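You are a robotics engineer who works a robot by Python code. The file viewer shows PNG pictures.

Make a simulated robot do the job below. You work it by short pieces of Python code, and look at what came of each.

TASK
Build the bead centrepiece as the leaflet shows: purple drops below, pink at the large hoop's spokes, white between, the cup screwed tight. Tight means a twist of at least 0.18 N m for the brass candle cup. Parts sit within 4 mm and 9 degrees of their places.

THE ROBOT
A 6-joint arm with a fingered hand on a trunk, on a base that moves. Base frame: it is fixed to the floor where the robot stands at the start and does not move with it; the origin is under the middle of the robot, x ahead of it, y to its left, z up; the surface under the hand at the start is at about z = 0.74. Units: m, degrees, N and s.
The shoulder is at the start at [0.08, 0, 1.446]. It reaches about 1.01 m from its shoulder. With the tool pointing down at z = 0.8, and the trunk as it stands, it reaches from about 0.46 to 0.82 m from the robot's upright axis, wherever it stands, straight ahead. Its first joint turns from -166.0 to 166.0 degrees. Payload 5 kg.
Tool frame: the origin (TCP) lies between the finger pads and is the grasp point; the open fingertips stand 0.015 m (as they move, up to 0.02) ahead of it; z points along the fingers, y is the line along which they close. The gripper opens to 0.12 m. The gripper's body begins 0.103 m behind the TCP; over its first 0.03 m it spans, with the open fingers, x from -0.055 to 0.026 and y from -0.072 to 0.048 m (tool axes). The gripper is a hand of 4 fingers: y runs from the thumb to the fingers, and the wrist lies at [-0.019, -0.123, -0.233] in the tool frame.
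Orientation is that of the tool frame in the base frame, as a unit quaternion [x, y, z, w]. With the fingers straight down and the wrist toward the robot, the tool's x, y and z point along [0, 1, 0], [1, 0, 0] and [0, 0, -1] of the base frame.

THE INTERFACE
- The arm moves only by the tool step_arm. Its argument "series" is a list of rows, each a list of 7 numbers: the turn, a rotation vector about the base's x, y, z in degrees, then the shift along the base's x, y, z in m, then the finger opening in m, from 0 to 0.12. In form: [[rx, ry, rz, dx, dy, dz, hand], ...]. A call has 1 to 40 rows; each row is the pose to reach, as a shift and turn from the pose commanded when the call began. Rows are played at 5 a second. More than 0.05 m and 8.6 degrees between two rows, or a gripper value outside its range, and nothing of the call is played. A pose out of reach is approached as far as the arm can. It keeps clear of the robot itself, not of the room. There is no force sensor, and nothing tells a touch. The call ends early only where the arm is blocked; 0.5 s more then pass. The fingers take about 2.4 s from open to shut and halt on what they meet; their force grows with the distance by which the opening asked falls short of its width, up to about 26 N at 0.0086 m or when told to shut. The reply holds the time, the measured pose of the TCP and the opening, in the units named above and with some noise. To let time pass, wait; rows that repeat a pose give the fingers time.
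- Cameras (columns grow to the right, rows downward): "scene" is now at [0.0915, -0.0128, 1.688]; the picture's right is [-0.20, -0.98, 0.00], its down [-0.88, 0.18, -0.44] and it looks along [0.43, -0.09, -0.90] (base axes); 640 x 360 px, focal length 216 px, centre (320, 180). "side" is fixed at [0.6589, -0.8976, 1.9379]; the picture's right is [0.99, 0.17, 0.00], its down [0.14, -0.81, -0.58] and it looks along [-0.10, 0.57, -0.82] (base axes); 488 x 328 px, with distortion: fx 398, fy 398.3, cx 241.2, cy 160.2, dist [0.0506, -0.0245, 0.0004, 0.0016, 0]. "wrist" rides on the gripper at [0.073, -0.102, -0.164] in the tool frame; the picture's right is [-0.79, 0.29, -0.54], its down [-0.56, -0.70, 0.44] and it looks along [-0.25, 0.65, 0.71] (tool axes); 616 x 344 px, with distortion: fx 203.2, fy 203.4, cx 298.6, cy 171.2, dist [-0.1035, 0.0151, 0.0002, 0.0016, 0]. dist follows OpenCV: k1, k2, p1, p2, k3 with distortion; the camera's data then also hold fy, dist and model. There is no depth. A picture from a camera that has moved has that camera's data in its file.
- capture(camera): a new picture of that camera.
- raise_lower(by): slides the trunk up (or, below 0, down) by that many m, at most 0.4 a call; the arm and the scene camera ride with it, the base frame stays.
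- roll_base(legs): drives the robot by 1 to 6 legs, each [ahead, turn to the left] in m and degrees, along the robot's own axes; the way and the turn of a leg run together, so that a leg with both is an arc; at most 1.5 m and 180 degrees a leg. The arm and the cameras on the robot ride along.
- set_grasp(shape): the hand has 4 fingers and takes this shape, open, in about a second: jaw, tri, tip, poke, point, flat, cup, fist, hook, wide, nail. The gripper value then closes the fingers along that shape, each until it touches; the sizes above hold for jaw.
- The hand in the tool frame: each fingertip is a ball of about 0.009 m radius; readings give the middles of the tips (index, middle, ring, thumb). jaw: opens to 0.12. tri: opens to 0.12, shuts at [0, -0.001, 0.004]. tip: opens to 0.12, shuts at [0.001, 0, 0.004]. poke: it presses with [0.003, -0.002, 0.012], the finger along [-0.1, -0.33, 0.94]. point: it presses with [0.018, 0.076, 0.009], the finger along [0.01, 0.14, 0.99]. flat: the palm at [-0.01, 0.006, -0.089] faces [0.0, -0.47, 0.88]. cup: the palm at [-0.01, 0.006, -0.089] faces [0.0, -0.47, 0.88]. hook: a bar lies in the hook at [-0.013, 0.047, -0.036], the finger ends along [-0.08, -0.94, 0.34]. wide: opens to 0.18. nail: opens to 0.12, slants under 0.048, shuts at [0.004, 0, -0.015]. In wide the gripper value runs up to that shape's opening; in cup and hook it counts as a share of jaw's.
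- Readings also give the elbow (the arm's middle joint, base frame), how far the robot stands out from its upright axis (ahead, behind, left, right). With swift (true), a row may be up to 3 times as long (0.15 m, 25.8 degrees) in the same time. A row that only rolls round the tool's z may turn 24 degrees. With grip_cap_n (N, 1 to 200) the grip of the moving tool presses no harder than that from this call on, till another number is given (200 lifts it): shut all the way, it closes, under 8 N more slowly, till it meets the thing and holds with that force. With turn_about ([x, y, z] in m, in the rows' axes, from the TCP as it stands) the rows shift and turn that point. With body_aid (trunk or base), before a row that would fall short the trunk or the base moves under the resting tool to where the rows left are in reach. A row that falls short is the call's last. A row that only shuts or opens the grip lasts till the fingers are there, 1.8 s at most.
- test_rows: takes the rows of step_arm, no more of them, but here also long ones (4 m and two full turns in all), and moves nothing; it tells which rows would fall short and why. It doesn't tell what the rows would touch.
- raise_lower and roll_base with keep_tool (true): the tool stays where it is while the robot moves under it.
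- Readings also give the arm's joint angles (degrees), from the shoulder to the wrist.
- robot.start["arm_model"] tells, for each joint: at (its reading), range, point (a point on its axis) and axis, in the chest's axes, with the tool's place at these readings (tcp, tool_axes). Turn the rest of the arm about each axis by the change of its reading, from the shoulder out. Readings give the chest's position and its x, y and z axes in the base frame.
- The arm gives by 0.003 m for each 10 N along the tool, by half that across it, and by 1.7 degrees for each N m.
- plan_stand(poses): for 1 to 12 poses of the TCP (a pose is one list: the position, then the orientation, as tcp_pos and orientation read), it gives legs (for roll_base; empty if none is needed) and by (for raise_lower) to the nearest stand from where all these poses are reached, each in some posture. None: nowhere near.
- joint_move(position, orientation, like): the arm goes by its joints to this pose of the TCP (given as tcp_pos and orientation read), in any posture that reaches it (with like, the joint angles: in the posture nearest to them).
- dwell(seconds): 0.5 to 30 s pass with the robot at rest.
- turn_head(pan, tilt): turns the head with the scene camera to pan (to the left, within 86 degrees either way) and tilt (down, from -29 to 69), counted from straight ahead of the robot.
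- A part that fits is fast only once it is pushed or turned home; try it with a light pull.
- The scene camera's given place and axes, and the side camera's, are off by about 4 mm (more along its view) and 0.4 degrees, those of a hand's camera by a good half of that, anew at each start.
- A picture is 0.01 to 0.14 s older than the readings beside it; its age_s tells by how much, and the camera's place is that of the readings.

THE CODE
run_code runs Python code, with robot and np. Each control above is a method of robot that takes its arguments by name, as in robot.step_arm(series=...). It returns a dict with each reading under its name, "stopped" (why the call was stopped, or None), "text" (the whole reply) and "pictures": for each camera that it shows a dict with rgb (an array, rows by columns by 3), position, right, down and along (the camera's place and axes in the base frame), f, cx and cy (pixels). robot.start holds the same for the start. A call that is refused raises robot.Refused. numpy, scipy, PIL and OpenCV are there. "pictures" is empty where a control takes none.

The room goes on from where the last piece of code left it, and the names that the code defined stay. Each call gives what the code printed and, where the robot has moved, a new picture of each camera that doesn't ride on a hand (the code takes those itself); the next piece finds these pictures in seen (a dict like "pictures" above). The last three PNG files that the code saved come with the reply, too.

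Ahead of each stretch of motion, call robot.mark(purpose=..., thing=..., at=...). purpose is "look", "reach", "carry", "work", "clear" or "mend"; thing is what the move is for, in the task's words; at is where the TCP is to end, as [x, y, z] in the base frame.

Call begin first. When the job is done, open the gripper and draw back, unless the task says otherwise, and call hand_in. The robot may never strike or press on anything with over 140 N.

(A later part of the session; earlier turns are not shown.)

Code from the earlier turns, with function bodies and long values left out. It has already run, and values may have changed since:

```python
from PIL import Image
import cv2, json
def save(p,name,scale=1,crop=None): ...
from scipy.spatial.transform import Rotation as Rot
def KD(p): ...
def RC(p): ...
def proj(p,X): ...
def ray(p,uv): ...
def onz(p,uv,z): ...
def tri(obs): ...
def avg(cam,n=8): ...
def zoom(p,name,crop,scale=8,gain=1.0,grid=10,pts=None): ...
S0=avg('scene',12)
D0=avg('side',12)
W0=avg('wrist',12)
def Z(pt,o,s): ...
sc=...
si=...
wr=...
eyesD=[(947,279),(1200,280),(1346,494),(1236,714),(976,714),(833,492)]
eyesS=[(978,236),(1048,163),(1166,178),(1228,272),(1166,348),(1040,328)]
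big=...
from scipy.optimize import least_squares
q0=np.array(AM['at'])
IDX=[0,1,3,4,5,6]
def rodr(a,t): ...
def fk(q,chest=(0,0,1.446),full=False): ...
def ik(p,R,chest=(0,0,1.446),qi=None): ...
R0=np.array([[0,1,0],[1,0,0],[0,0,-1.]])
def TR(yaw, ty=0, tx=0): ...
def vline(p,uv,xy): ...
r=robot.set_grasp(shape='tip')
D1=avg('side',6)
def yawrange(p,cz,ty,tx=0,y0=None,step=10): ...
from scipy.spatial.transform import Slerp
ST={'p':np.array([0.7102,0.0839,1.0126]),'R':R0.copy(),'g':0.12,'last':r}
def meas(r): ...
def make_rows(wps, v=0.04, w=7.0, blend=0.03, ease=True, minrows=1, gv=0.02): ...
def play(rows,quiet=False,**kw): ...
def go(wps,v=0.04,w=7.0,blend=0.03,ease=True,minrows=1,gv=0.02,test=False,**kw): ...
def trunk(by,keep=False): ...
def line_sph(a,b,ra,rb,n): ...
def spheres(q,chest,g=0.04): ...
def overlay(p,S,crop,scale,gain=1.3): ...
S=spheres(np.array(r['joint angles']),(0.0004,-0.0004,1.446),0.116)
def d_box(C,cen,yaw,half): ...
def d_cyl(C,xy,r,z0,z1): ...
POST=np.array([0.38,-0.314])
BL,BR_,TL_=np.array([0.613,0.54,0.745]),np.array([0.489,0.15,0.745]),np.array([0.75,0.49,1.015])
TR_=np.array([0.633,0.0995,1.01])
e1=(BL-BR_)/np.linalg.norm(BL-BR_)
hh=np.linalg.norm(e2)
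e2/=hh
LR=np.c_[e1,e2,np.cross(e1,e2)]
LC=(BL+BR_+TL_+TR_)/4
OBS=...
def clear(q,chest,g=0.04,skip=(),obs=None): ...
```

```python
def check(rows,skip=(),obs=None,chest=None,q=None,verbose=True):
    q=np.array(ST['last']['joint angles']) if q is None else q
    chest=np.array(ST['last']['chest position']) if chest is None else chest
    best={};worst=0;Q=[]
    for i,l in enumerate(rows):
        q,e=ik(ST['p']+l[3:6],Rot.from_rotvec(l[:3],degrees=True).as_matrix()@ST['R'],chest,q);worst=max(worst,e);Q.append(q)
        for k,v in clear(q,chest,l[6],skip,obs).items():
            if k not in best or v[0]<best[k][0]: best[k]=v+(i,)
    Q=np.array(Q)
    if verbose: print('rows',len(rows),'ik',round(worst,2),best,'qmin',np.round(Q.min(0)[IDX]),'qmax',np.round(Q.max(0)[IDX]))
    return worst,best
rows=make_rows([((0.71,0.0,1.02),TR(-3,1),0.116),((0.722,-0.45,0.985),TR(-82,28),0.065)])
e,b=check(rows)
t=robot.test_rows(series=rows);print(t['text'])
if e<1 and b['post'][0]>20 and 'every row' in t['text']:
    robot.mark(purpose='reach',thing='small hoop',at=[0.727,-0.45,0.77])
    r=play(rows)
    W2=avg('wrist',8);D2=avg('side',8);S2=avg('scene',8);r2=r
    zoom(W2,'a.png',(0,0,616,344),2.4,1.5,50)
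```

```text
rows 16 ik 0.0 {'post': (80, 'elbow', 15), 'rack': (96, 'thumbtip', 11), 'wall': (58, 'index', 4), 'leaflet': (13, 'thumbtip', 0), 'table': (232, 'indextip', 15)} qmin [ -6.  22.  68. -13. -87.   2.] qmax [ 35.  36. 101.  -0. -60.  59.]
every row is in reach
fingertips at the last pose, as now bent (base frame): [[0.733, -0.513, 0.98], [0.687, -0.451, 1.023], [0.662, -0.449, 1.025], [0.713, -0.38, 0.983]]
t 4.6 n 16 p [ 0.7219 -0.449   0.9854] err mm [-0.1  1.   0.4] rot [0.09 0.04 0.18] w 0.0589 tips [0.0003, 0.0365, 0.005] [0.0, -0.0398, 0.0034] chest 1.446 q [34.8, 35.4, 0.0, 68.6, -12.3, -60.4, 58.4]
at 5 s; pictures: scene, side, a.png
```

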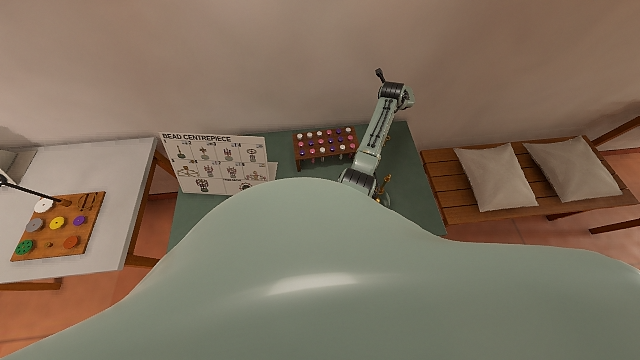

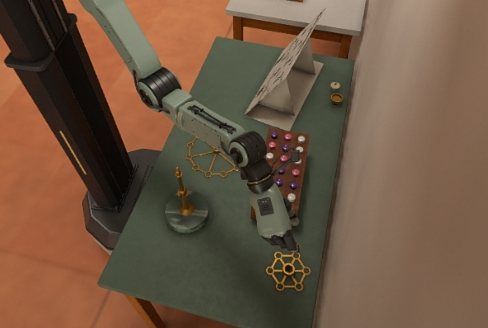

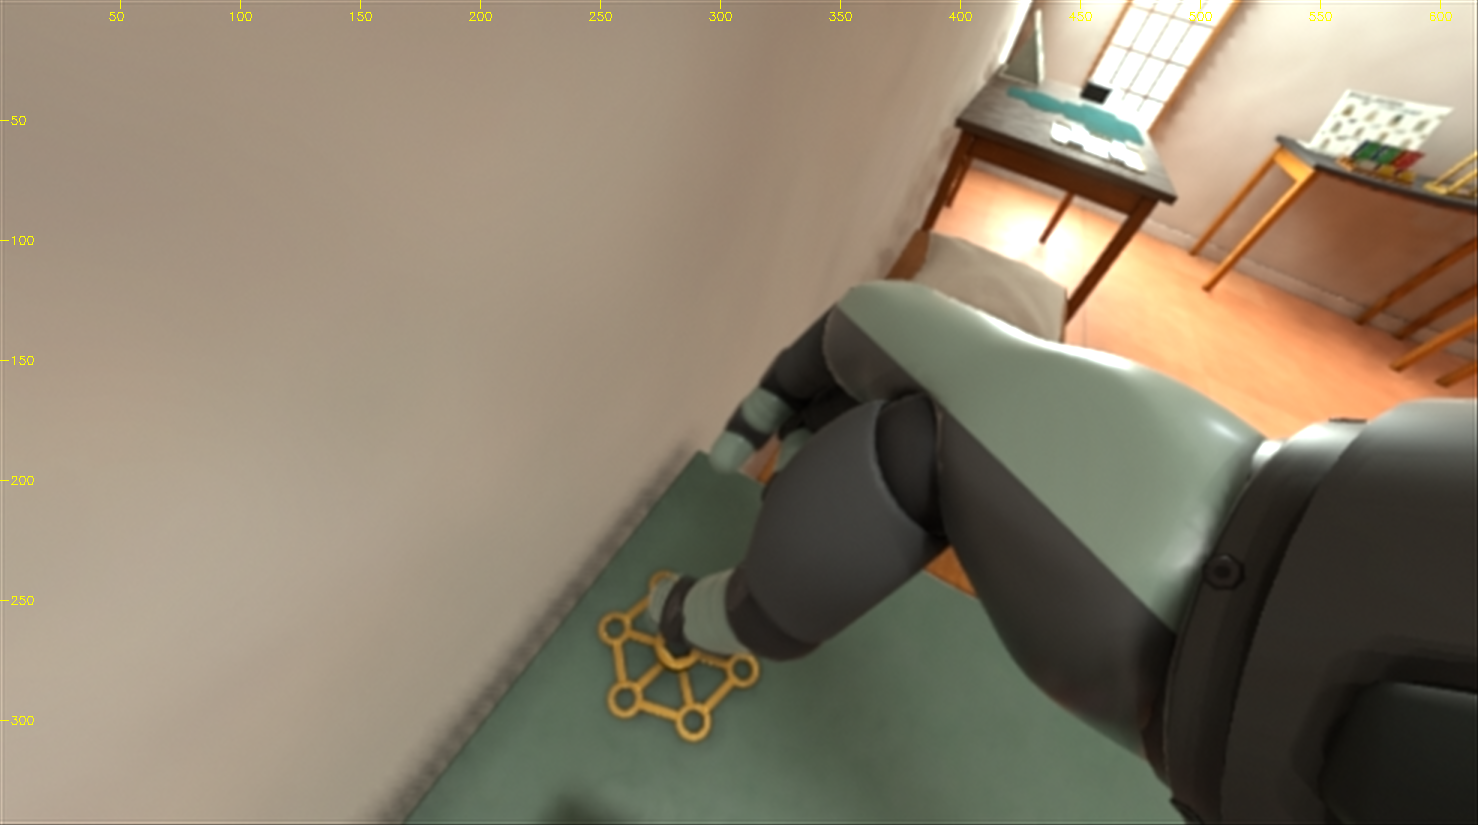

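```python
q=np.array(r['joint angles'])
print([clear(q,(0,0,cz),0.06) for cz in (1.40,1.37,1.335)])
r=trunk(-0.11)
W3=avg('wrist',8);D3=avg('side',8);S3=avg('scene',8);r3=r
zoom(W2,'a.png',(240,225,330,315),12,1.5,10)
zoom(W3,'b.png',(220,180,350,320),8,1.5,10)
zoom(D3,'c.png',(140,80,330,300),5,1.3,20)
```

```text
[{'post': (47, 'fore'), 'rack': (109, 'thumbtip'), 'wall': (85, 'indextip'), 'leaflet': (346, 'elbow'), 'table': (186, 'indextip')}, {'post': (33, 'fore'), 'rack': (97, 'thumbtip'), 'wall': (85, 'indextip'), 'leaflet': (340, 'elbow'), 'table': (156, 'indextip')}, {'post': (25, 'fore'), 'rack': (83, 'thumb'), 'wall': (85, 'indextip'), 'leaflet': (333, 'elbow'), 'table': (121, 'indextip')}]
t 6.7 None p [ 0.722  -0.449   0.8759] err mm [0.  1.  0.4] chest [-0.0008, 0.0007, 1.3365] [-0.615, 0.225]
at 7 s; pictures: scene, side, a.png, b.png, c.png
```

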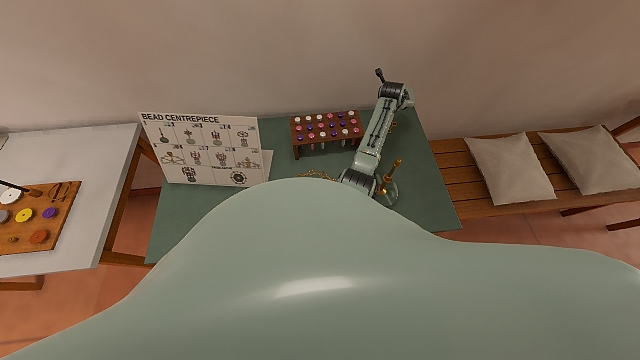

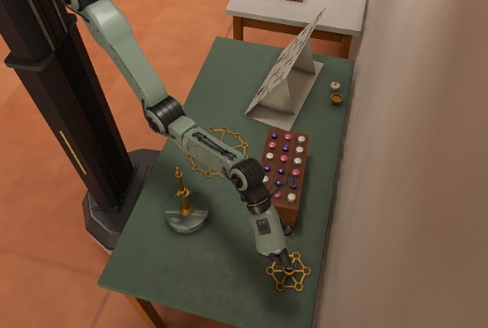

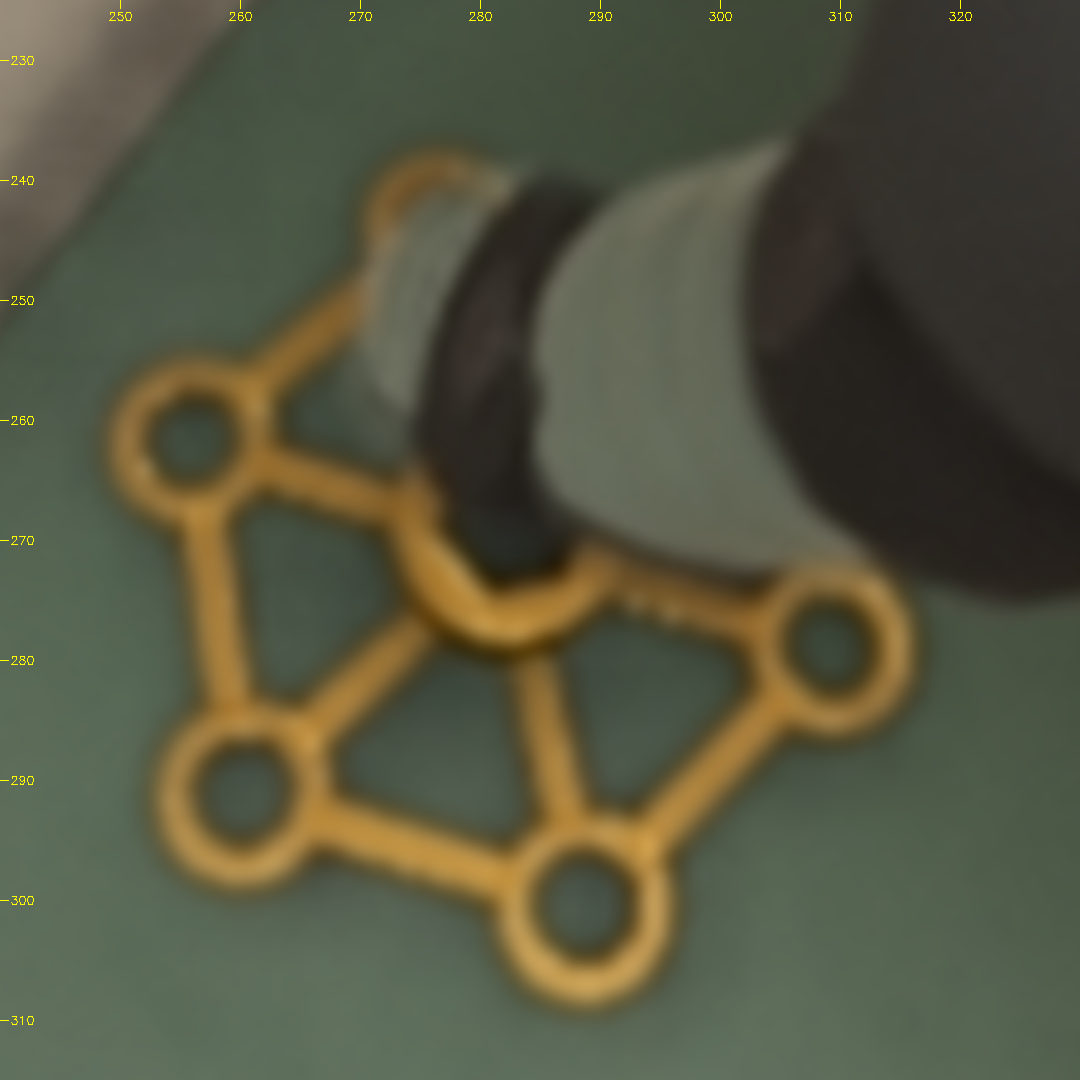

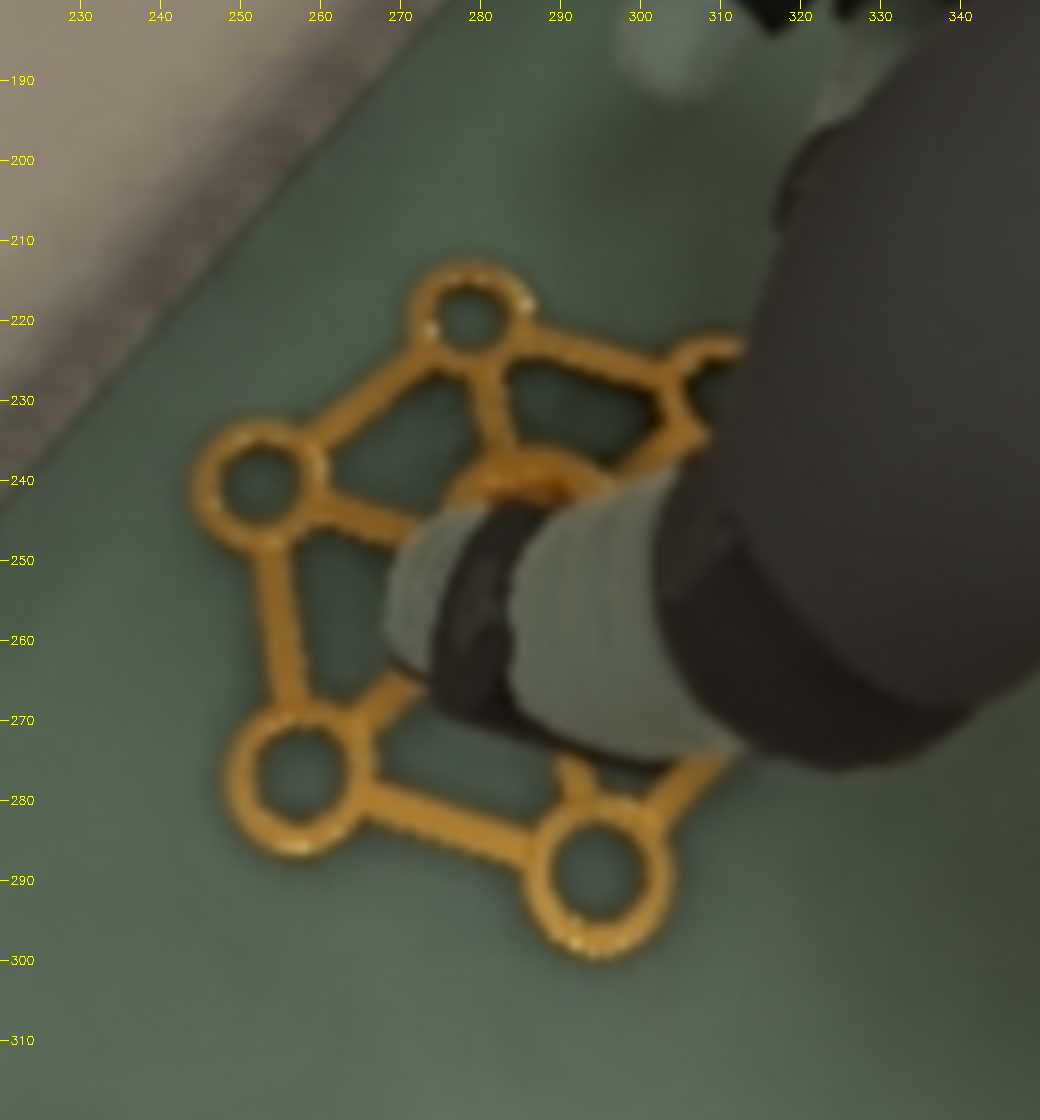

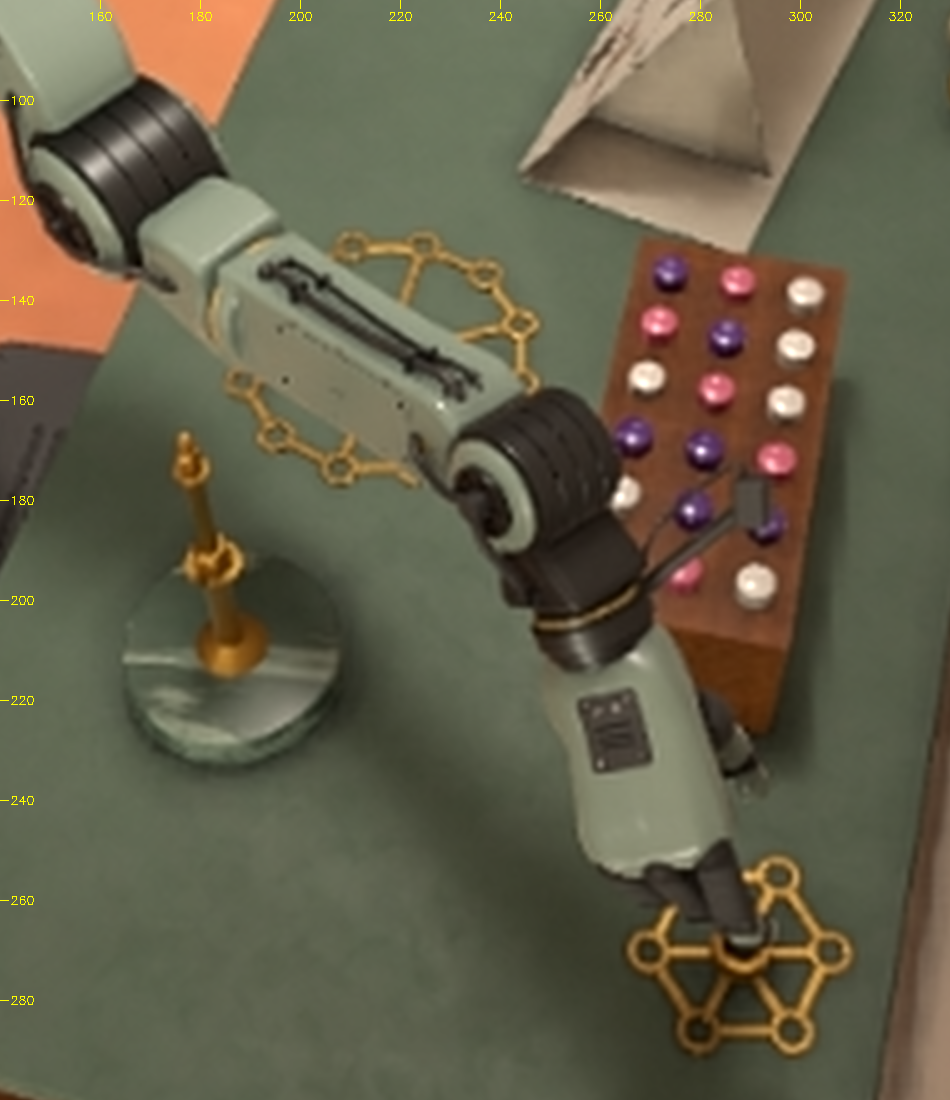

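```python
from scipy.ndimage import map_coordinates, gaussian_filter
def samp(im,uv):
    if im.ndim==2: return map_coordinates(im,[uv[:,1],uv[:,0]],order=1,mode='nearest')
    return np.stack([samp(im[...,k],uv) for k in range(im.shape[2])],-1)
def gold(p):
    f=p['f32'];return f[...,0]-0.5*f[...,1]-0.5*f[...,2]*1.0+0.3*f[...,0]
def ringfit(p,X,rad=0.0098,uv0=None,search=2.5,arc=None):
    # pixel of the middle of a flat ring
    a=np.linspace(0,2*np.pi,48,endpoint=False)
    if arc is not None: a=np.radians(np.linspace(arc[0],arc[1],40))
    c=proj(p,X)[0];ring=lambda r:proj(p,np.array(X)+np.c_[r*np.cos(a),r*np.sin(a),0*a])-c
    g=gaussian_filter(gold(p),0.4);o1,o2=ring(rad),ring(rad*0.5)
    u=c if uv0 is None else np.array(uv0,float)
    lo,hi=np.percentile(samp(g,u+np.r_[o1,o2,o1*0.8,o1*1.2]),[10,60]);g=np.tanh((g-lo)/(hi-lo+1e-6))
    def sc(u): return samp(g,u+o1).mean()-samp(g,u+o2).mean()
    for s,n in ((search,11),(search/4,9),(search/14,9)):
        d=np.linspace(-s,s,n);cand=[u+(i,j) for i in d for j in d];u=cand[int(np.argmax([sc(x) for x in cand]))]
    return u
def headpts(X,r=0.011,h=0.010,e=0.003):
    a=np.linspace(0,2*np.pi,40,endpoint=False);out=[]
    for rr,z in ((r,-h),(r,-e),(r-e*0.3,-e*0.3),(r-e,0)):
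        out.append(np.array(X)+np.c_[rr*np.cos(a),rr*np.sin(a),z+0*a])
    return np.vstack(out)
def outline(p,pts,n=48):
    uv=proj(p,pts).astype(np.float32);H=cv2.convexHull(uv)[:,0].astype(float);H=np.r_[H,H[:1]]
    s=np.r_[0,np.cumsum(np.linalg.norm(np.diff(H,axis=0),axis=1))];t=np.linspace(0,s[-1],n,endpoint=False)
    O=np.c_[np.interp(t,s,H[:,0]),np.interp(t,s,H[:,1])]
    T=np.roll(O,-1,0)-np.roll(O,1,0);N=np.c_[T[:,1],-T[:,0]];N/=np.linalg.norm(N,axis=1,keepdims=True)
    if np.mean(np.sum(N*(O-O.mean(0)),1))<0:N=-N
    return O,N
def edgefit(p,pts,X,uv0=None,w=2.0,mask=None,scale=False):
    O,N=outline(p,pts);c=proj(p,X)[0];u=c if uv0 is None else np.array(uv0,float);O=O-c
    im=p['f32'];ts=np.linspace(-w,w,17);gr=0
    for it in range(4):
        P=(u+O+N*gr)[:,None,:]+N[:,None,:]*ts[None,:,None]
        V=samp(im,P.reshape(-1,2)).reshape(len(O),len(ts),3)
        a,b=V[:,:2].mean(1),V[:,-2:].mean(1);d=a-b;con=np.linalg.norm(d,axis=1)
        f=np.clip(np.einsum('ijk,ik->ij',V-b[:,None],d)/(con**2+1e-6)[:,None],0,1)
        off=(f[:,1:-1].sum(1)+0.5*(f[:,0]+f[:,-1]))*(ts[1]-ts[0])-w
        wt=np.minimum(con/30,1)
        if mask is not None: wt=wt*mask(u+O)
        A=np.c_[N,np.ones(len(N))];ww=wt.copy()
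        for k in range(5):
            x=np.linalg.lstsq(np.r_[A*ww[:,None],[[0,0,0.3]]],np.r_[off*ww,-0.3*gr],rcond=None)[0];ww=wt/np.sqrt(1+((off-A@x)/0.3)**2)
        u=u+x[:2]*1.2;gr+=x[2]*1.2
    return u,gr,u+O+N*gr
IM={'W0':W0,'W2':W2,'W3':W3,'S0':S0,'S3':S3,'D0':D0}
OB=[]   # (image, landmark, uv, sigma)
def small(i,c=(0.727,-0.4497,0.743),yaw=9.6,R=0.056): a=np.radians(yaw+60*i);return np.array(c)+[R*np.cos(a),R*np.sin(a),0]
# eye index i at angle 9.6+60i
for i,a in zip((2,1,0,5,4,3),eyesD): OB.append(('D0',('se',i),ringfit(D0,small(i),uv0=Z((a[0]-728,a[1]),(262,235),14),search=1.2),0.15))
for i,a in zip((2,1,0,5,4,3),eyesS[-1:]+eyesS[:-1]): OB.append(('S0',('se',i),ringfit(S0,small(i),uv0=Z(a,(285,115),12),search=0.8),0.35))
for nm,pts,o,s in (('W2',[(192,440),(245,793),(586,908),(832,648)],(240,225),12),('W3',[(470,316),(260,484),(301,777),(599,876)],(220,180),8)):
    for a in pts:
        uv=Z(a,o,s);X=onz(IM[nm],uv,0.743)[0];i=int(np.argmin([np.linalg.norm(X-small(k)) for k in range(6)]))
        u=ringfit(IM[nm],X,uv0=uv,search=1.2);OB.append((nm,('se',i),u,0.2));print(nm,i,X,u-uv)
def rackp(r,c,z=0.876): return np.array([0.6258,-0.038,z])+r*np.array([0.0453,-0.002,0])+c*np.array([-0.002,-0.0453,0])
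vis={}
for r_ in range(3):
  for c in range(6):
    for nm,uv,w_,sg in (('S0',Z(sc[r_][c],(285,115),12),1.3,0.25),('D0',Z(si[r_][c],(155,115),7),1.6,0.15),('W0',Z(wr[r_,c],(230,245),7) if (r_,c) in wr else None,2.5,0.25)):
        if uv is None or (nm,r_,c) in (('W0',2,5),('W0',1,4)): continue
        u,gr,O=edgefit(IM[nm],headpts(rackp(r_,c)),rackp(r_,c),uv,w_);OB.append((nm,('h',r_,c),u,sg));vis.setdefault(nm,[]).append((O,u,gr))
for nm in vis: print(nm,np.mean([v[2] for v in vis[nm]]))
zoom(W0,'a.png',(270,265,410,344),10,1.3,10,np.vstack([np.r_[v[0],[v[1]]] for v in vis['W0']]))
zoom(D0,'b.png',(250,125,315,205),13,1.2,10,np.vstack([np.r_[v[0],[v[1]]] for v in vis['D0']]))
zoom(S3,'c.png',(280,100,420,215),10,1.4,10)
```

```text
W2 0 [ 0.7827 -0.4474  0.743 ] [ 0.0214 -0.0536]
W2 1 [ 0.7471 -0.4051  0.743 ] [-0.075 -0.165]
W2 2 [ 0.6931 -0.4144  0.743 ] [-0.165  -0.2936]
W2 3 [ 0.6743 -0.4661  0.743 ] [-0.2614 -0.1864]
W3 5 [ 0.764 -0.497  0.743] [0.075  0.3686]
W3 0 [ 0.7825 -0.4452  0.743 ] [0.1179 0.1114]
W3 1 [ 0.747  -0.4028  0.743 ] [-0.0214 -0.3621]
W3 2 [ 0.693  -0.4121  0.743 ] [-0.1436 -0.3621]
S0 -0.14588970736562612
D0 -0.3081020359601251
W0 0.019085377250364546
at 7 s; pictures: a.png, b.png, c.png
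```

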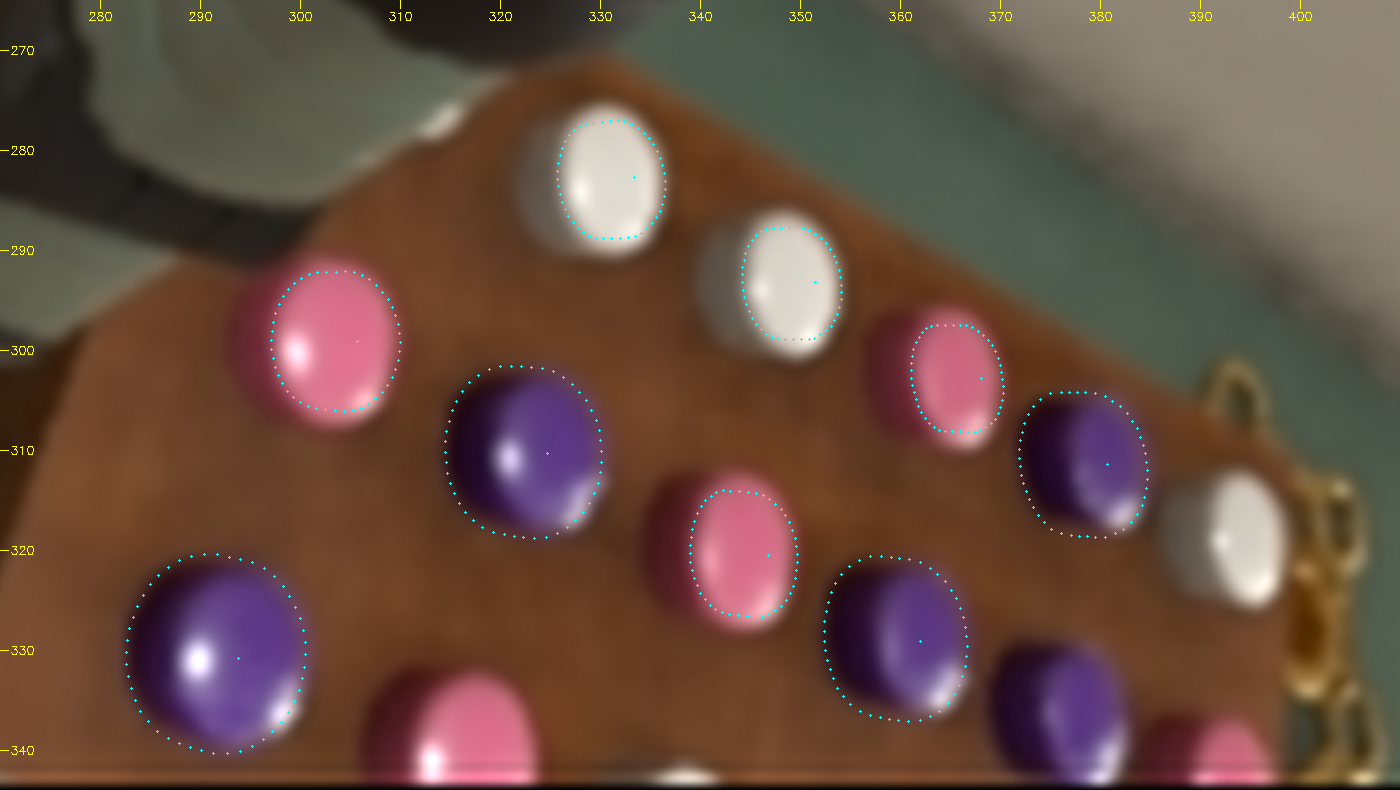

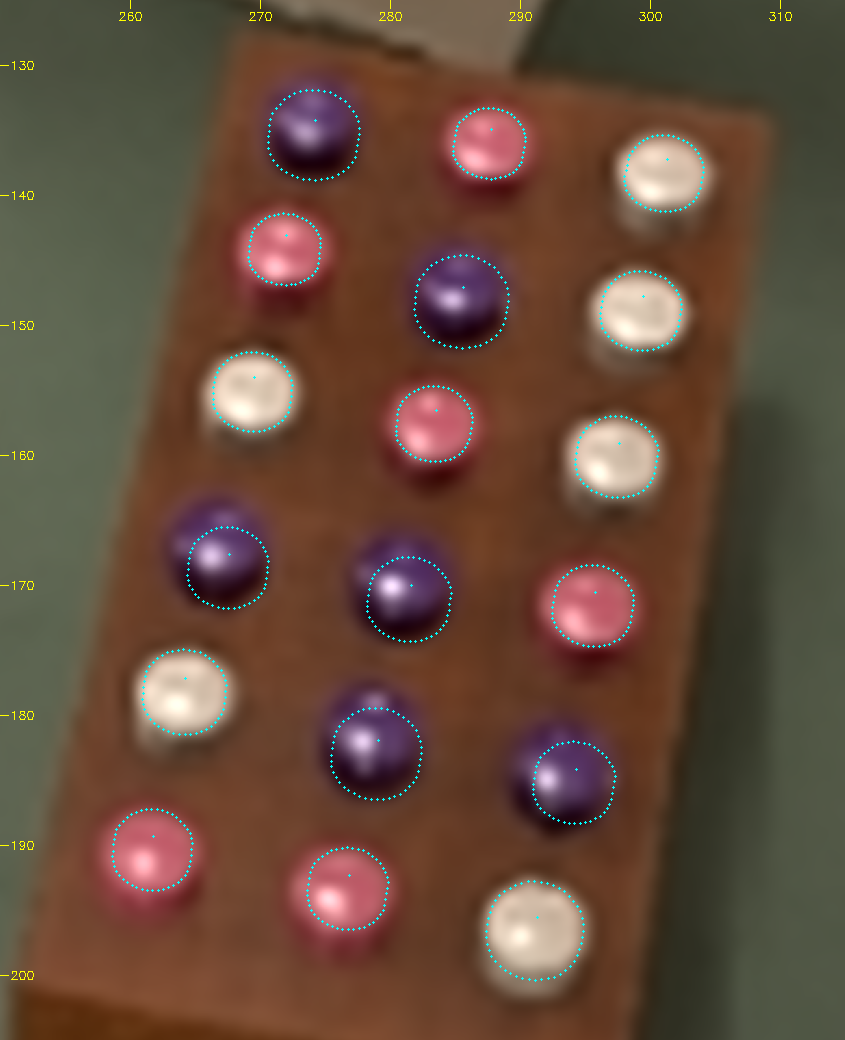

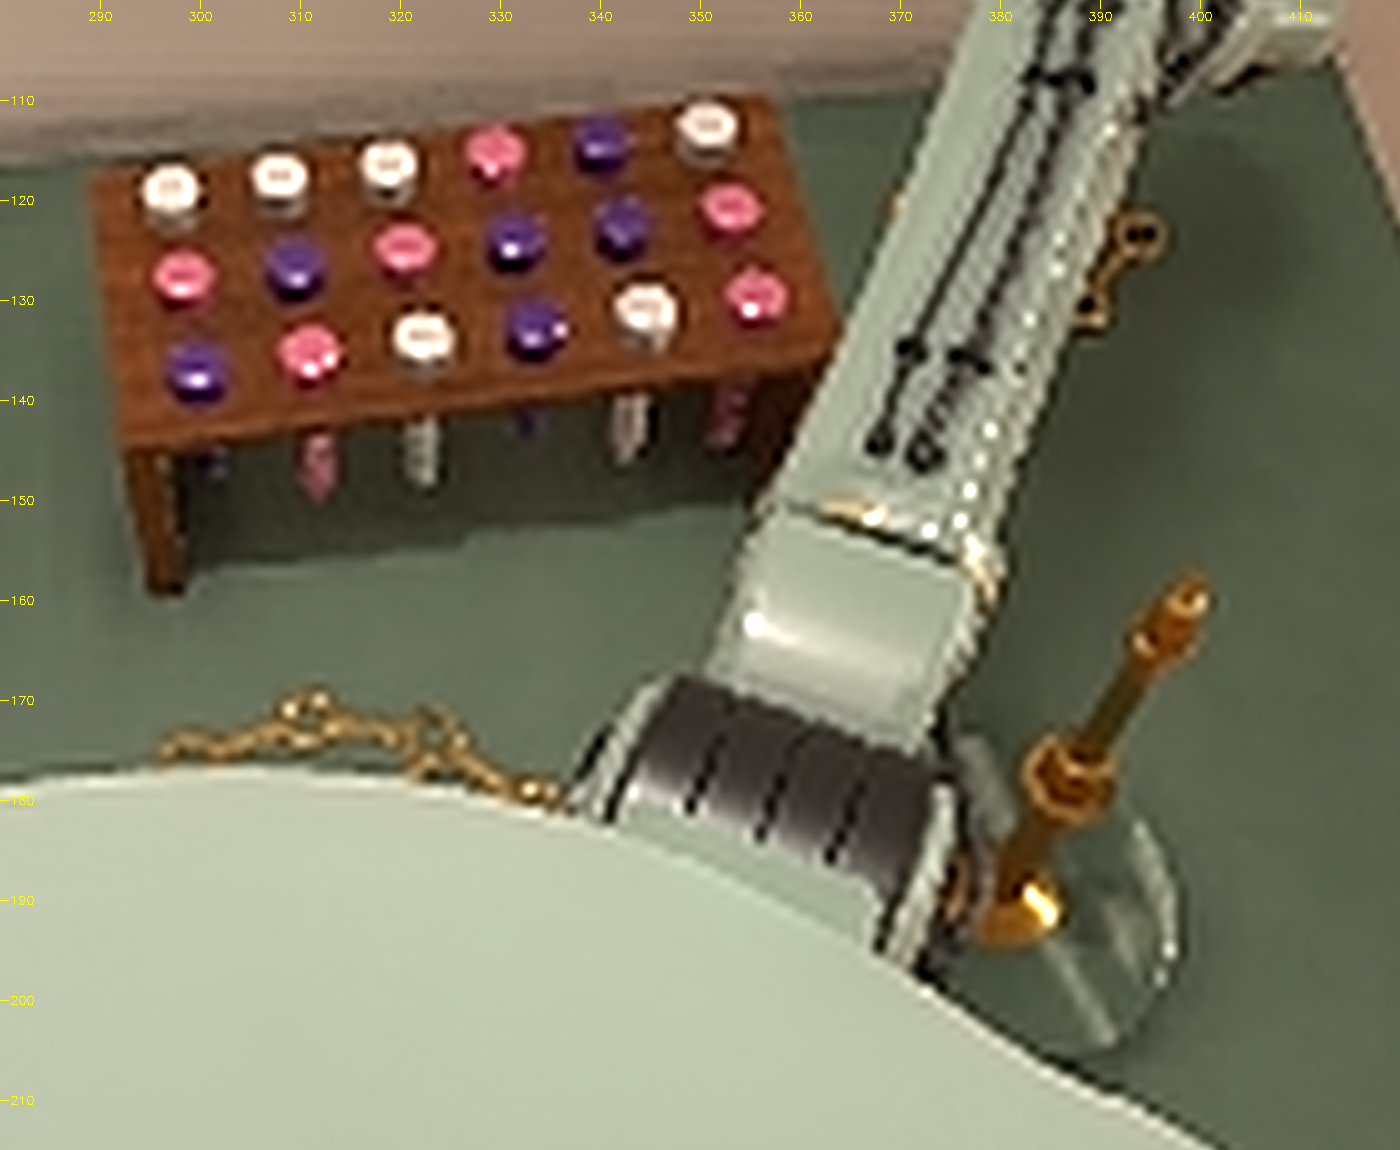

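```python
from scipy.special import erf
A40=np.linspace(0,2*np.pi,32,endpoint=False)
def circ(X,r,z=0,R=None):
    L=np.c_[r*np.cos(A40),r*np.sin(A40),z+0*A40]
    return np.array(X)+(L if R is None else L@R.T)
def sd_hull(uv,G):
    H=uv[cv2.convexHull(uv.astype(np.float32),returnPoints=False)[:,0]]
    E=np.roll(H,-1,0)-H;N=np.c_[E[:,1],-E[:,0]];N/=np.linalg.norm(N,axis=1,keepdims=True)+1e-12
    if np.sum(N*(H-H.mean(0)))<0:N=-N
    return (G@N.T-np.sum(N*H,1)).max(1)
def layers(polys,G,sig):
    Ms=[0.5*(1-erf(sd_hull(u,G)/(sig*1.414))) for u in polys]
    out=[];rest=np.ones(len(G))
    for m in Ms[::-1]: out.append(m*rest);rest=rest*(1-m)
    return np.array(out+[rest]).T
def patch(p,uvs,margin,mask=None):
    x0,y0=np.floor(uvs.min(0)-margin).astype(int);x1,y1=np.ceil(uvs.max(0)+margin).astype(int)
    h,w=p['f32'].shape[:2];xx,yy=np.meshgrid(np.arange(max(x0,1),min(x1+1,w-1)),np.arange(max(y0,1),min(y1+1,h-2)))
    G=np.c_[xx.ravel(),yy.ravel()].astype(float);k=sd_hull(uvs,G)<margin
    if mask is not None: k&=mask(G)
    G=G[k];return G,np.log(p['f32'][G[:,1].astype(int),G[:,0].astype(int)]+25)
def colres(M,V):
    Vl=np.exp(V);w=np.ones(len(V))
    for k in range(3):
        C=np.linalg.lstsq(M*w[:,None],Vl*w[:,None],rcond=None)[0];E=V-np.log(np.maximum(M@C,10))
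        L=E.mean(1,keepdims=True);E=(E-L)*1.0+L*0.5
        n=np.linalg.norm(E,axis=1);w=1/np.sqrt(1+(n/0.08)**2)
    return (E*w[:,None]**0.5).ravel()
HR,HH=0.0115,0.012
def headpolys(p,X,r=None,h=None,R=None):
    r=r or HR;h=h or HH
    return [proj(p,np.r_[circ(X,r,-h,R),circ(X,r,-0.001,R)]),proj(p,np.r_[circ(X,r,-0.001,R),circ(X,r*0.6,0.0005,R)])]
def headfit(p,X,uv0=None,sig=0.8,margin=2.5,mask=None,dims=False):
    c=proj(p,X)[0];u0=c if uv0 is None else np.array(uv0,float)
    for it in range(2):
        G,V=patch(p,headpolys(p,X)[0]-c+u0,margin,mask)
        def f(x):
            pl=headpolys(p,X,*((HR+x[2]*1e-3,HH+x[3]*1e-3) if dims else ()))
            return colres(layers([a-c+u0+x[:2] for a in pl],G,sig),V)
        s=least_squares(lambda x:f(x-10),np.zeros(4 if dims else 2)+10,diff_step=0.003,max_nfev=15);x=s.x-10;u0=u0+x[:2]
    pl=headpolys(p,X,*((HR+x[2]*1e-3,HH+x[3]*1e-3) if dims else ()))
    return u0,x[2:],np.vstack([a-c+u0 for a in pl]),np.sqrt(np.mean(s.fun**2))
vv=[]
for k,a in wr.items():
    if k in ((2,5),(1,4),(1,0)):continue
    u,d,O,e=headfit(W0,rackp(*k),Z(a,(230,245),7),1.0,3,dims=True);vv.append(O);print(k,u,d,e)
zoom(W0,'a.png',(270,265,410,344),10,1.3,10,np.vstack(vv))
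```

```text
(2, 1) [331.4616 283.0288] [-0.0194  2.7766] 0.025177816412515888
(2, 2) [349.5568 293.3424] [-0.0689  2.4487] 0.023512220788984184
(2, 3) [366.009  302.9437] [0.2774 2.2261] 0.030901250596162
(2, 4) [381.2039 311.3011] [0.0542 2.0762] 0.04378170498383408
(1, 1) [325.1473 310.4134] [-0.0694  2.3535] 0.04452432457410076
(1, 2) [344.66   320.3184] [0.1695 2.9659] 0.032277990723220594
(1, 3) [362.5325 329.1584] [-0.121   2.3009] 0.04562570868549804
(0, 0) [294.2216 330.9645] [-0.1282  2.4849] 0.047078190277379334
at 7 s; pictures: a.png
```

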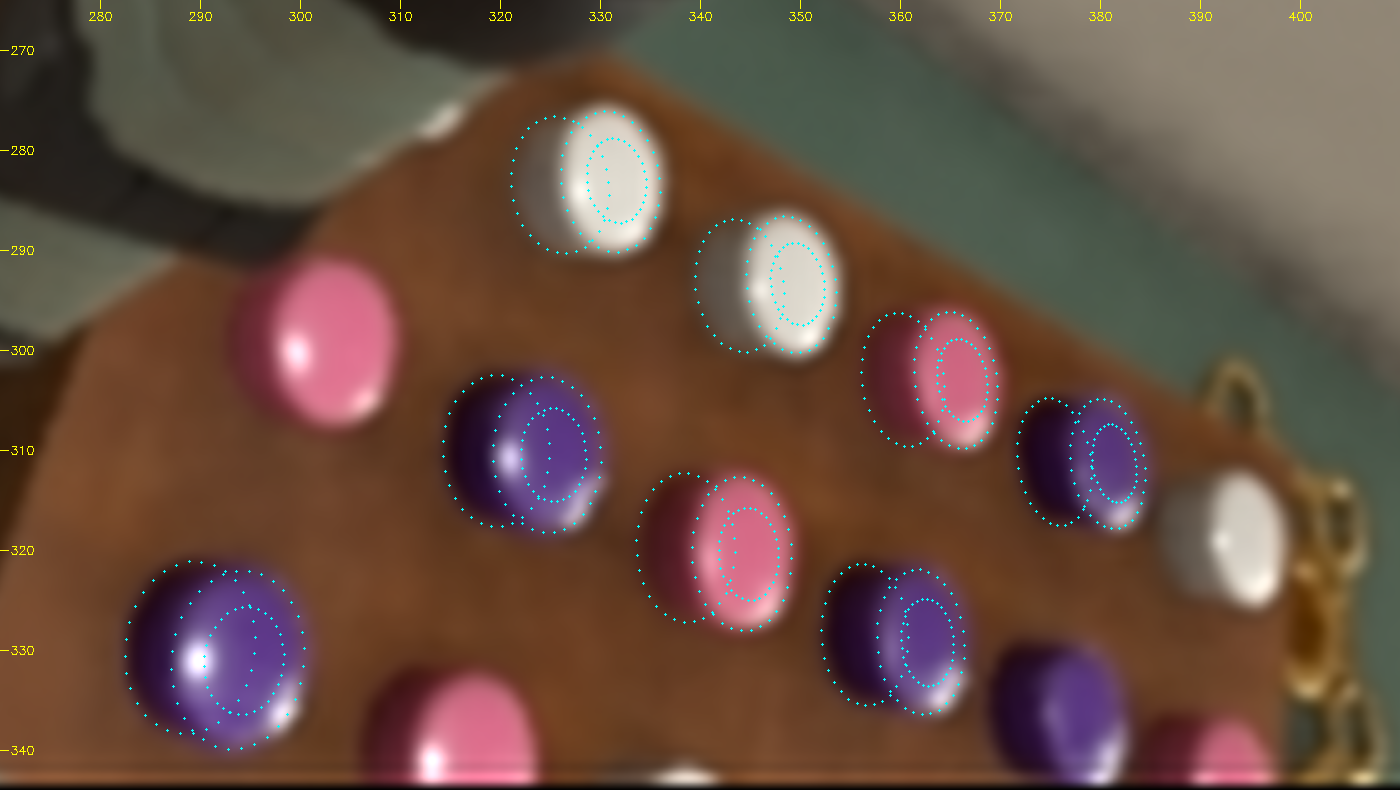

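```python
HH=0.0145
OB=[o for o in OB if o[1][0]!='h']
sc3={2:[(171,188),(279,176),(388,165),(495,153),(601,142),(707,126)],1:[(184,276),(296,265),(405,247),(515,238),(622,225),(731,207)],0:[(198,368),(310,351),(423,337),(536,325),(646,307),(757,294)]}
for r_ in range(3):
  for c in range(6):
    for nm,uv,sig,mg,sg in (('S0',Z(sc[r_][c],(285,115),12),0.55,1.5,0.25),('S3',Z(sc3[r_][c],(280,100),10),0.55,1.5,0.25),('D0',Z(si[r_][c],(155,115),7),0.65,1.8,0.15),('W0',Z(wr[r_,c],(230,245),7) if (r_,c) in wr else None,1.0,3,0.2)):
        if uv is None or (nm,r_,c) in (('W0',2,5),('W0',1,4),('W0',1,0)): continue
        u,_,O,e=headfit(IM[nm],rackp(r_,c),uv,sig,mg);OB.append((nm,('h',r_,c),u,sg))
for i,b in enumerate(big):
    uv=Z(b,(155,115),7);OB.append(('D0',('be',(4-i)%12),ringfit(D0,onz(D0,uv,0.743)[0],uv0=uv,search=1.0),0.2))
OB+=[('D0',('post','c1'),Z((318,455),(160,160),14),0.3),('S0',('post','c1'),Z((1134,898),(285,115),12),0.4),('S3',('post','c1'),Z((1070,780),(280,100),10),0.4),
     ('D0',('post','c2'),Z((256,190),(160,160),14),0.3),('S0',('post','c2'),Z((1220,762),(285,115),12),0.4),('S3',('post','c2'),Z((1166,634),(280,100),10),0.4),
     ('D0',('post','tip'),Z((235,102),(160,160),14),0.3),('S0',('post','tip'),Z((1250,718),(285,115),12),0.4),('S3',('post','tip'),Z((1192,592),(280,100),10),0.4),
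     ('D0',('post','foot'),Z((370,690),(160,160),14),0.3)]
u=ringfit(W0,(0.841,0.271,0.77),0.0205,Z((918,297),(0,90),5),1.5)
OB+=[('W0',('pt','cup'),Z((918,297),(0,90),5),0.3),('D0',('pt','cup'),Z((957,877),(230,0),9),0.3),('W0',('pt','candle'),Z((741,211),(0,90),5),0.3),('D0',('pt','candle'),Z((765,764),(250,0),9),0.3),
     ('W0',('pt','corner'),Z((1383,505),(230,245),7),0.7),('S0',('pt','corner'),Z((1283,55),(150,110),5),0.6),('W2',('pt','corner'),(700/2.4,451/2.4),0.7),
     ('W0',('pt','corner2'),(214/2,142/2),0.7),('D0',('pt','corner2'),Z((1120,540),(230,0),9),0.5)]
PAR={'W':np.zeros(6),'S':np.zeros(6),'D':np.zeros(6),'rack':np.array([0.6258,-0.038,0.876,-2.6,0.0453]),'se':np.array([0.727,-0.4497,0.743,9.6,0.056]),'be':np.array([0.418,-0.04,0.743,-5.2,0.1063]),
     'post':np.array([0.38,-0.314]),'c1':np.array([0.88]),'c2':np.array([0.985]),'tip':np.array([1.015]),'foot':np.array([0.77]),
     'cup':np.array([0.841,0.271,0.77]),'candle':np.array([0.835,0.35,0.757]),'corner':np.array([0.81,-0.64,0.74]),'corner2':np.array([0.915,0.54,0.74])}
def LM(k,P):
    if k[0]=='h':
        x,y,z,a,s=P['rack'];a=np.radians(a);return np.array([x+s*(k[1]*np.cos(a)+k[2]*np.sin(a)),y+s*(k[1]*np.sin(a)-k[2]*np.cos(a)),z])
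    if k[0] in('se','be','se2','be2'):
        x,y,z,a,R=P[k[0]];a=np.radians(a+k[1]*(60 if k[0][0]=='s' else 30));return np.array([x+R*np.cos(a),y+R*np.sin(a),z])
    if k[0]=='post': return np.r_[P['post'],P[k[1]]]
    return P[k[1]]
def corr(p,d,e=None):
    q=dict(p);R=RC(p);d=d if e is None else d+e
    q['position']=p['position']+R.T@d[:3]*1e-3;R2=Rot.from_rotvec(d[3:],degrees=True).as_matrix().T@R
    q['right'],q['down'],q['along']=R2;return q
PRI={'W':np.array([2.3,2.3,3,.23,.23,.23]),'S':np.array([4,4,7,.4,.4,.4]),'D':np.array([4,4,7,.4,.4,.4])}
EXTRA=[lambda P:[(P['se'][2]-P['be'][2])/0.0005,(P['corner'][2]-P['se'][2]+0.0025)/0.001,(P['corner2'][2]-P['se'][2]+0.0025)/0.001]]
def bundle(show=True):
    used=sorted({o[0] for o in OB})
    for nm in used:
        if nm[0] in 'WS': PAR.setdefault('e'+nm,np.zeros(6))
    keys=list(PAR);sz=[len(PAR[k]) for k in keys];by={nm:[o for o in OB if o[0]==nm] for nm in used}
    un=lambda x:dict(zip(keys,np.split(x,np.cumsum(sz)[:-1])))
    def f(x,parts=False):
        P=un(x);res=[];d={}
        for nm,os_ in by.items():
            c=corr(IM[nm],P[nm[0]],P.get('e'+nm));E=proj(c,[LM(o[1],P) for o in os_])-np.array([o[2] for o in os_]);d[nm]=E
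            z=E/np.array([o[3] for o in os_])[:,None];res.append((z/(1+(z/2.5)**2)**0.25).ravel())
        if parts: return d
        res+=[P[k]/v for k,v in PRI.items()]+[P[k]/np.array([.3,.3,.3,.04,.04,.04]) for k in keys if k[0]=='e']+[np.array(g(P)) for g in EXTRA]
        return np.concatenate(res)
    s=least_squares(f,np.concatenate([PAR[k] for k in keys]),x_scale='jac',max_nfev=30)
    PAR.update(un(s.x));sd=un(np.sqrt(np.diag(np.linalg.pinv(s.jac.T@s.jac))))
    if show:
        for k in keys:
            if k[0]!='e': print(k,PAR[k],'+-',sd[k])
        print({k:round(float(np.sqrt(np.mean(v**2))),2) for k,v in f(s.x,True).items()},'chi',np.mean(s.fun**2))
    return f(s.x,True)
E=bundle()
def C(p,kind=None):
    kind=kind or {616:'W',640:'S',488:'D'}[p['rgb'].shape[1]];return corr(p,PAR[kind])
print(E['W0'],E['W2'],E['W3'])
```

```text
W [ 0.4372 -2.3362  0.3062 -0.2199  0.095  -0.0125] +- [1.3338 1.5196 2.4208 0.1387 0.1405 0.128 ]
S [ 1.0974  2.518   1.8917 -0.5793 -0.1107 -0.1709] +- [2.5984 2.6882 3.236  0.1651 0.1459 0.1683]
D [-1.3778  1.3322  2.1316 -0.336   0.0642 -0.091 ] +- [2.7969 2.9696 4.1889 0.1208 0.1246 0.1491]
rack [ 0.6254 -0.0396  0.8708 -2.6392  0.0461] +- [0.0014 0.0009 0.0027 0.1565 0.0002]
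se [ 0.7283 -0.4574  0.7407  9.7879  0.0552] +- [0.0016 0.0016 0.0032 0.1864 0.0003]
be [ 0.4207 -0.0507  0.7407 -5.4207  0.1053] +- [0.0012 0.0012 0.0032 0.207  0.0005]
post [ 0.377  -0.3195] +- [0.001  0.0012]
c1 [0.8739] +- [0.0031]
c2 [0.9804] +- [0.0028]
tip [1.0106] +- [0.0028]
foot [0.7637] +- [0.004]
cup [0.8445 0.2708 0.7655] +- [0.0027 0.002  0.0038]
candle [0.8378 0.352  0.7545] +- [0.0029 0.0026 0.0042]
corner [ 0.8011 -0.6501  0.7378] +- [0.0025 0.0032 0.0033]
corner2 [0.9177 0.5374 0.7382] +- [0.0034 0.0032 0.0033]
{'D0': 0.08, 'S0': 0.17, 'S3': 0.16, 'W0': 0.16, 'W2': 0.1, 'W3': 0.07} chi 0.17202842073406496
[[-0.0977  0.0215]
 [-0.0516  0.006 ]
 [ 0.0446 -0.0009]
 [-0.0753 -0.1288]
 [ 0.1021  0.0648]
 [-0.0081  0.1183]
 [ 0.0713 -0.1058]
 [ 0.0128 -0.035 ]
 [-0.0061  0.0348]
 [ 0.0021 -0.0139]
 [ 0.7163  0.1979]
 [ 0.0299 -0.0647]] [[-0.0662  0.1046]
 [-0.0957  0.0003]
 [-0.0576  0.062 ]
 [ 0.0258  0.1108]
 [ 0.2271  0.0669]] [[ 0.0515 -0.011 ]
 [-0.0021 -0.0245]
 [ 0.0899 -0.0278]
 [ 0.0096 -0.1562]]
at 7 s; pictures: none, as the robot has not moved
```

```python
EXTRA.append(lambda P:[(P['se'][2]-0.7425)/0.0015])
E=bundle()
cD=C(D0);hub=PAR['se'][:2]
print('hub top',vline(cD,Z((1097-728,467),(262,235),14),hub),'big hub',vline(cD,Z((430,231),(155,115),7),PAR['be'][:2]))
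def rect(p,cen,half,scale=10000,gain=1.4,ax=((0,-1,0),(-1,0,0))):
    # picture of a plane through cen: right = ax[0], down = ax[1]
    n=int(2*half*scale);g=(np.arange(n)-n/2)/scale;U,V=np.meshgrid(g,g)
    X=np.array(cen)+U.reshape(-1,1)*np.array(ax[0])+V.reshape(-1,1)*np.array(ax[1])
    K,D=KD(p);Xc=(X-p['position'])@RC(p).T;x=Xc[:,0]/Xc[:,2];y=Xc[:,1]/Xc[:,2];r2=x*x+y*y;k=1+D[0]*r2+D[1]*r2*r2
    u=K[0,0]*(x*k+2*D[2]*x*y+D[3]*(r2+2*x*x))+K[0,2];v=K[1,1]*(y*k+D[2]*(r2+2*y*y)+2*D[3]*x*y)+K[1,2]
    im=cv2.remap(p['f32'],u.reshape(n,n).astype(np.float32),v.reshape(n,n).astype(np.float32),cv2.INTER_LANCZOS4)
    im=np.clip(im*gain,0,255).astype(np.uint8)
    for m in range(-int(half*200),int(half*200)+1):
        c=int(n/2+m*0.005*scale);L=14 if m==0 else (8 if m%2==0 else 4)
        cv2.line(im,(c,0),(c,L),(255,255,0),1);cv2.line(im,(0,c),(L,c),(255,255,0),1)
    cv2.drawMarker(im,(n//2,n//2),(0,255,255),cv2.MARKER_CROSS,12,1)
    return im
def sv(name,ims,cols=None):
    cols=cols or len(ims);H=max(i.shape[0] for i in ims);Wd=max(i.shape[1] for i in ims);rows=-(-len(ims)//cols)
    o=np.zeros((rows*H,cols*Wd,3),np.uint8)
    for k,i in enumerate(ims): o[k//cols*H:k//cols*H+i.shape[0],k%cols*Wd:k%cols*Wd+i.shape[1]]=i
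    Image.fromarray(o).save(name)
Dm=dict(D0);Dm['f32']=(D0['f32']*12+D1['f32']*6)/18
zt=vline(cD,Z((1097-728,467),(262,235),14),hub)[2]
sv('a.png',[rect(C(Dm),np.r_[hub,zt],0.03,10000,1.2),rect(C(W2),np.r_[hub,zt],0.03),rect(C(Dm),np.r_[PAR['be'][:2],zt],0.03,10000,1.3),rect(C(W3),np.r_[hub,zt],0.03)],2)
def facing(p,X):
    d=np.array(X)-p['position'];d[2]=0;d/=np.linalg.norm(d);return ((d[1],-d[0],0),(0,0,-1))
Dp=dict(D0);Dp['f32']=(D0['f32']*12+D1['f32']*6+D2['f32']*8+D3['f32']*8)/34
ims=[]
for z in (0.995,0.885):
    X=np.r_[PAR['post'],z]
    for p in (Dp,S0,S3): ims.append(rect(C(p),X,0.04,6000,1.5,facing(p,X)))
sv('b.png',ims,3)
```

```text
W [ 0.7846 -2.4789 -0.6189 -0.2211  0.0933 -0.0168] +- [1.1566 1.4952 1.6452 0.1387 0.1405 0.1278]
S [ 0.8661  2.4242  1.5815 -0.5688 -0.1044 -0.178 ] +- [2.5622 2.6803 3.1774 0.164  0.1455 0.1678]
D [-1.4221  0.9354  2.7845 -0.3126  0.0554 -0.0932] +- [2.7936 2.8642 4.003  0.1125 0.1235 0.1491]
rack [ 0.6249 -0.0394  0.872  -2.6332  0.046 ] +- [0.0011 0.0009 0.0015 0.1561 0.0001]
se [ 0.7277 -0.4569  0.7422  9.7926  0.0551] +- [0.0012 0.0012 0.0014 0.1861 0.0002]
be [ 0.4205 -0.0506  0.7422 -5.4149  0.1052] +- [0.0012 0.0011 0.0014 0.2067 0.0004]
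post [ 0.3769 -0.3191] +- [0.001 0.001]
c1 [0.875] +- [0.0022]
c2 [0.9814] +- [0.0021]
tip [1.0115] +- [0.0022]
foot [0.7651] +- [0.003]
cup [0.8438 0.2707 0.7669] +- [0.0023 0.002  0.0028]
candle [0.8371 0.3517 0.7559] +- [0.0025 0.0025 0.0032]
corner [ 0.8005 -0.6492  0.7393] +- [0.0022 0.0027 0.0017]
corner2 [0.9168 0.537  0.7396] +- [0.003  0.0031 0.0017]
{'D0': 0.08, 'S0': 0.17, 'S3': 0.16, 'W0': 0.17, 'W2': 0.1, 'W3': 0.07} chi 0.17239034279323193
hub top [ 0.7277 -0.4569  0.758 ] big hub [ 0.4207 -0.0506  0.757 ]
at 7 s; pictures: a.png, b.png
```

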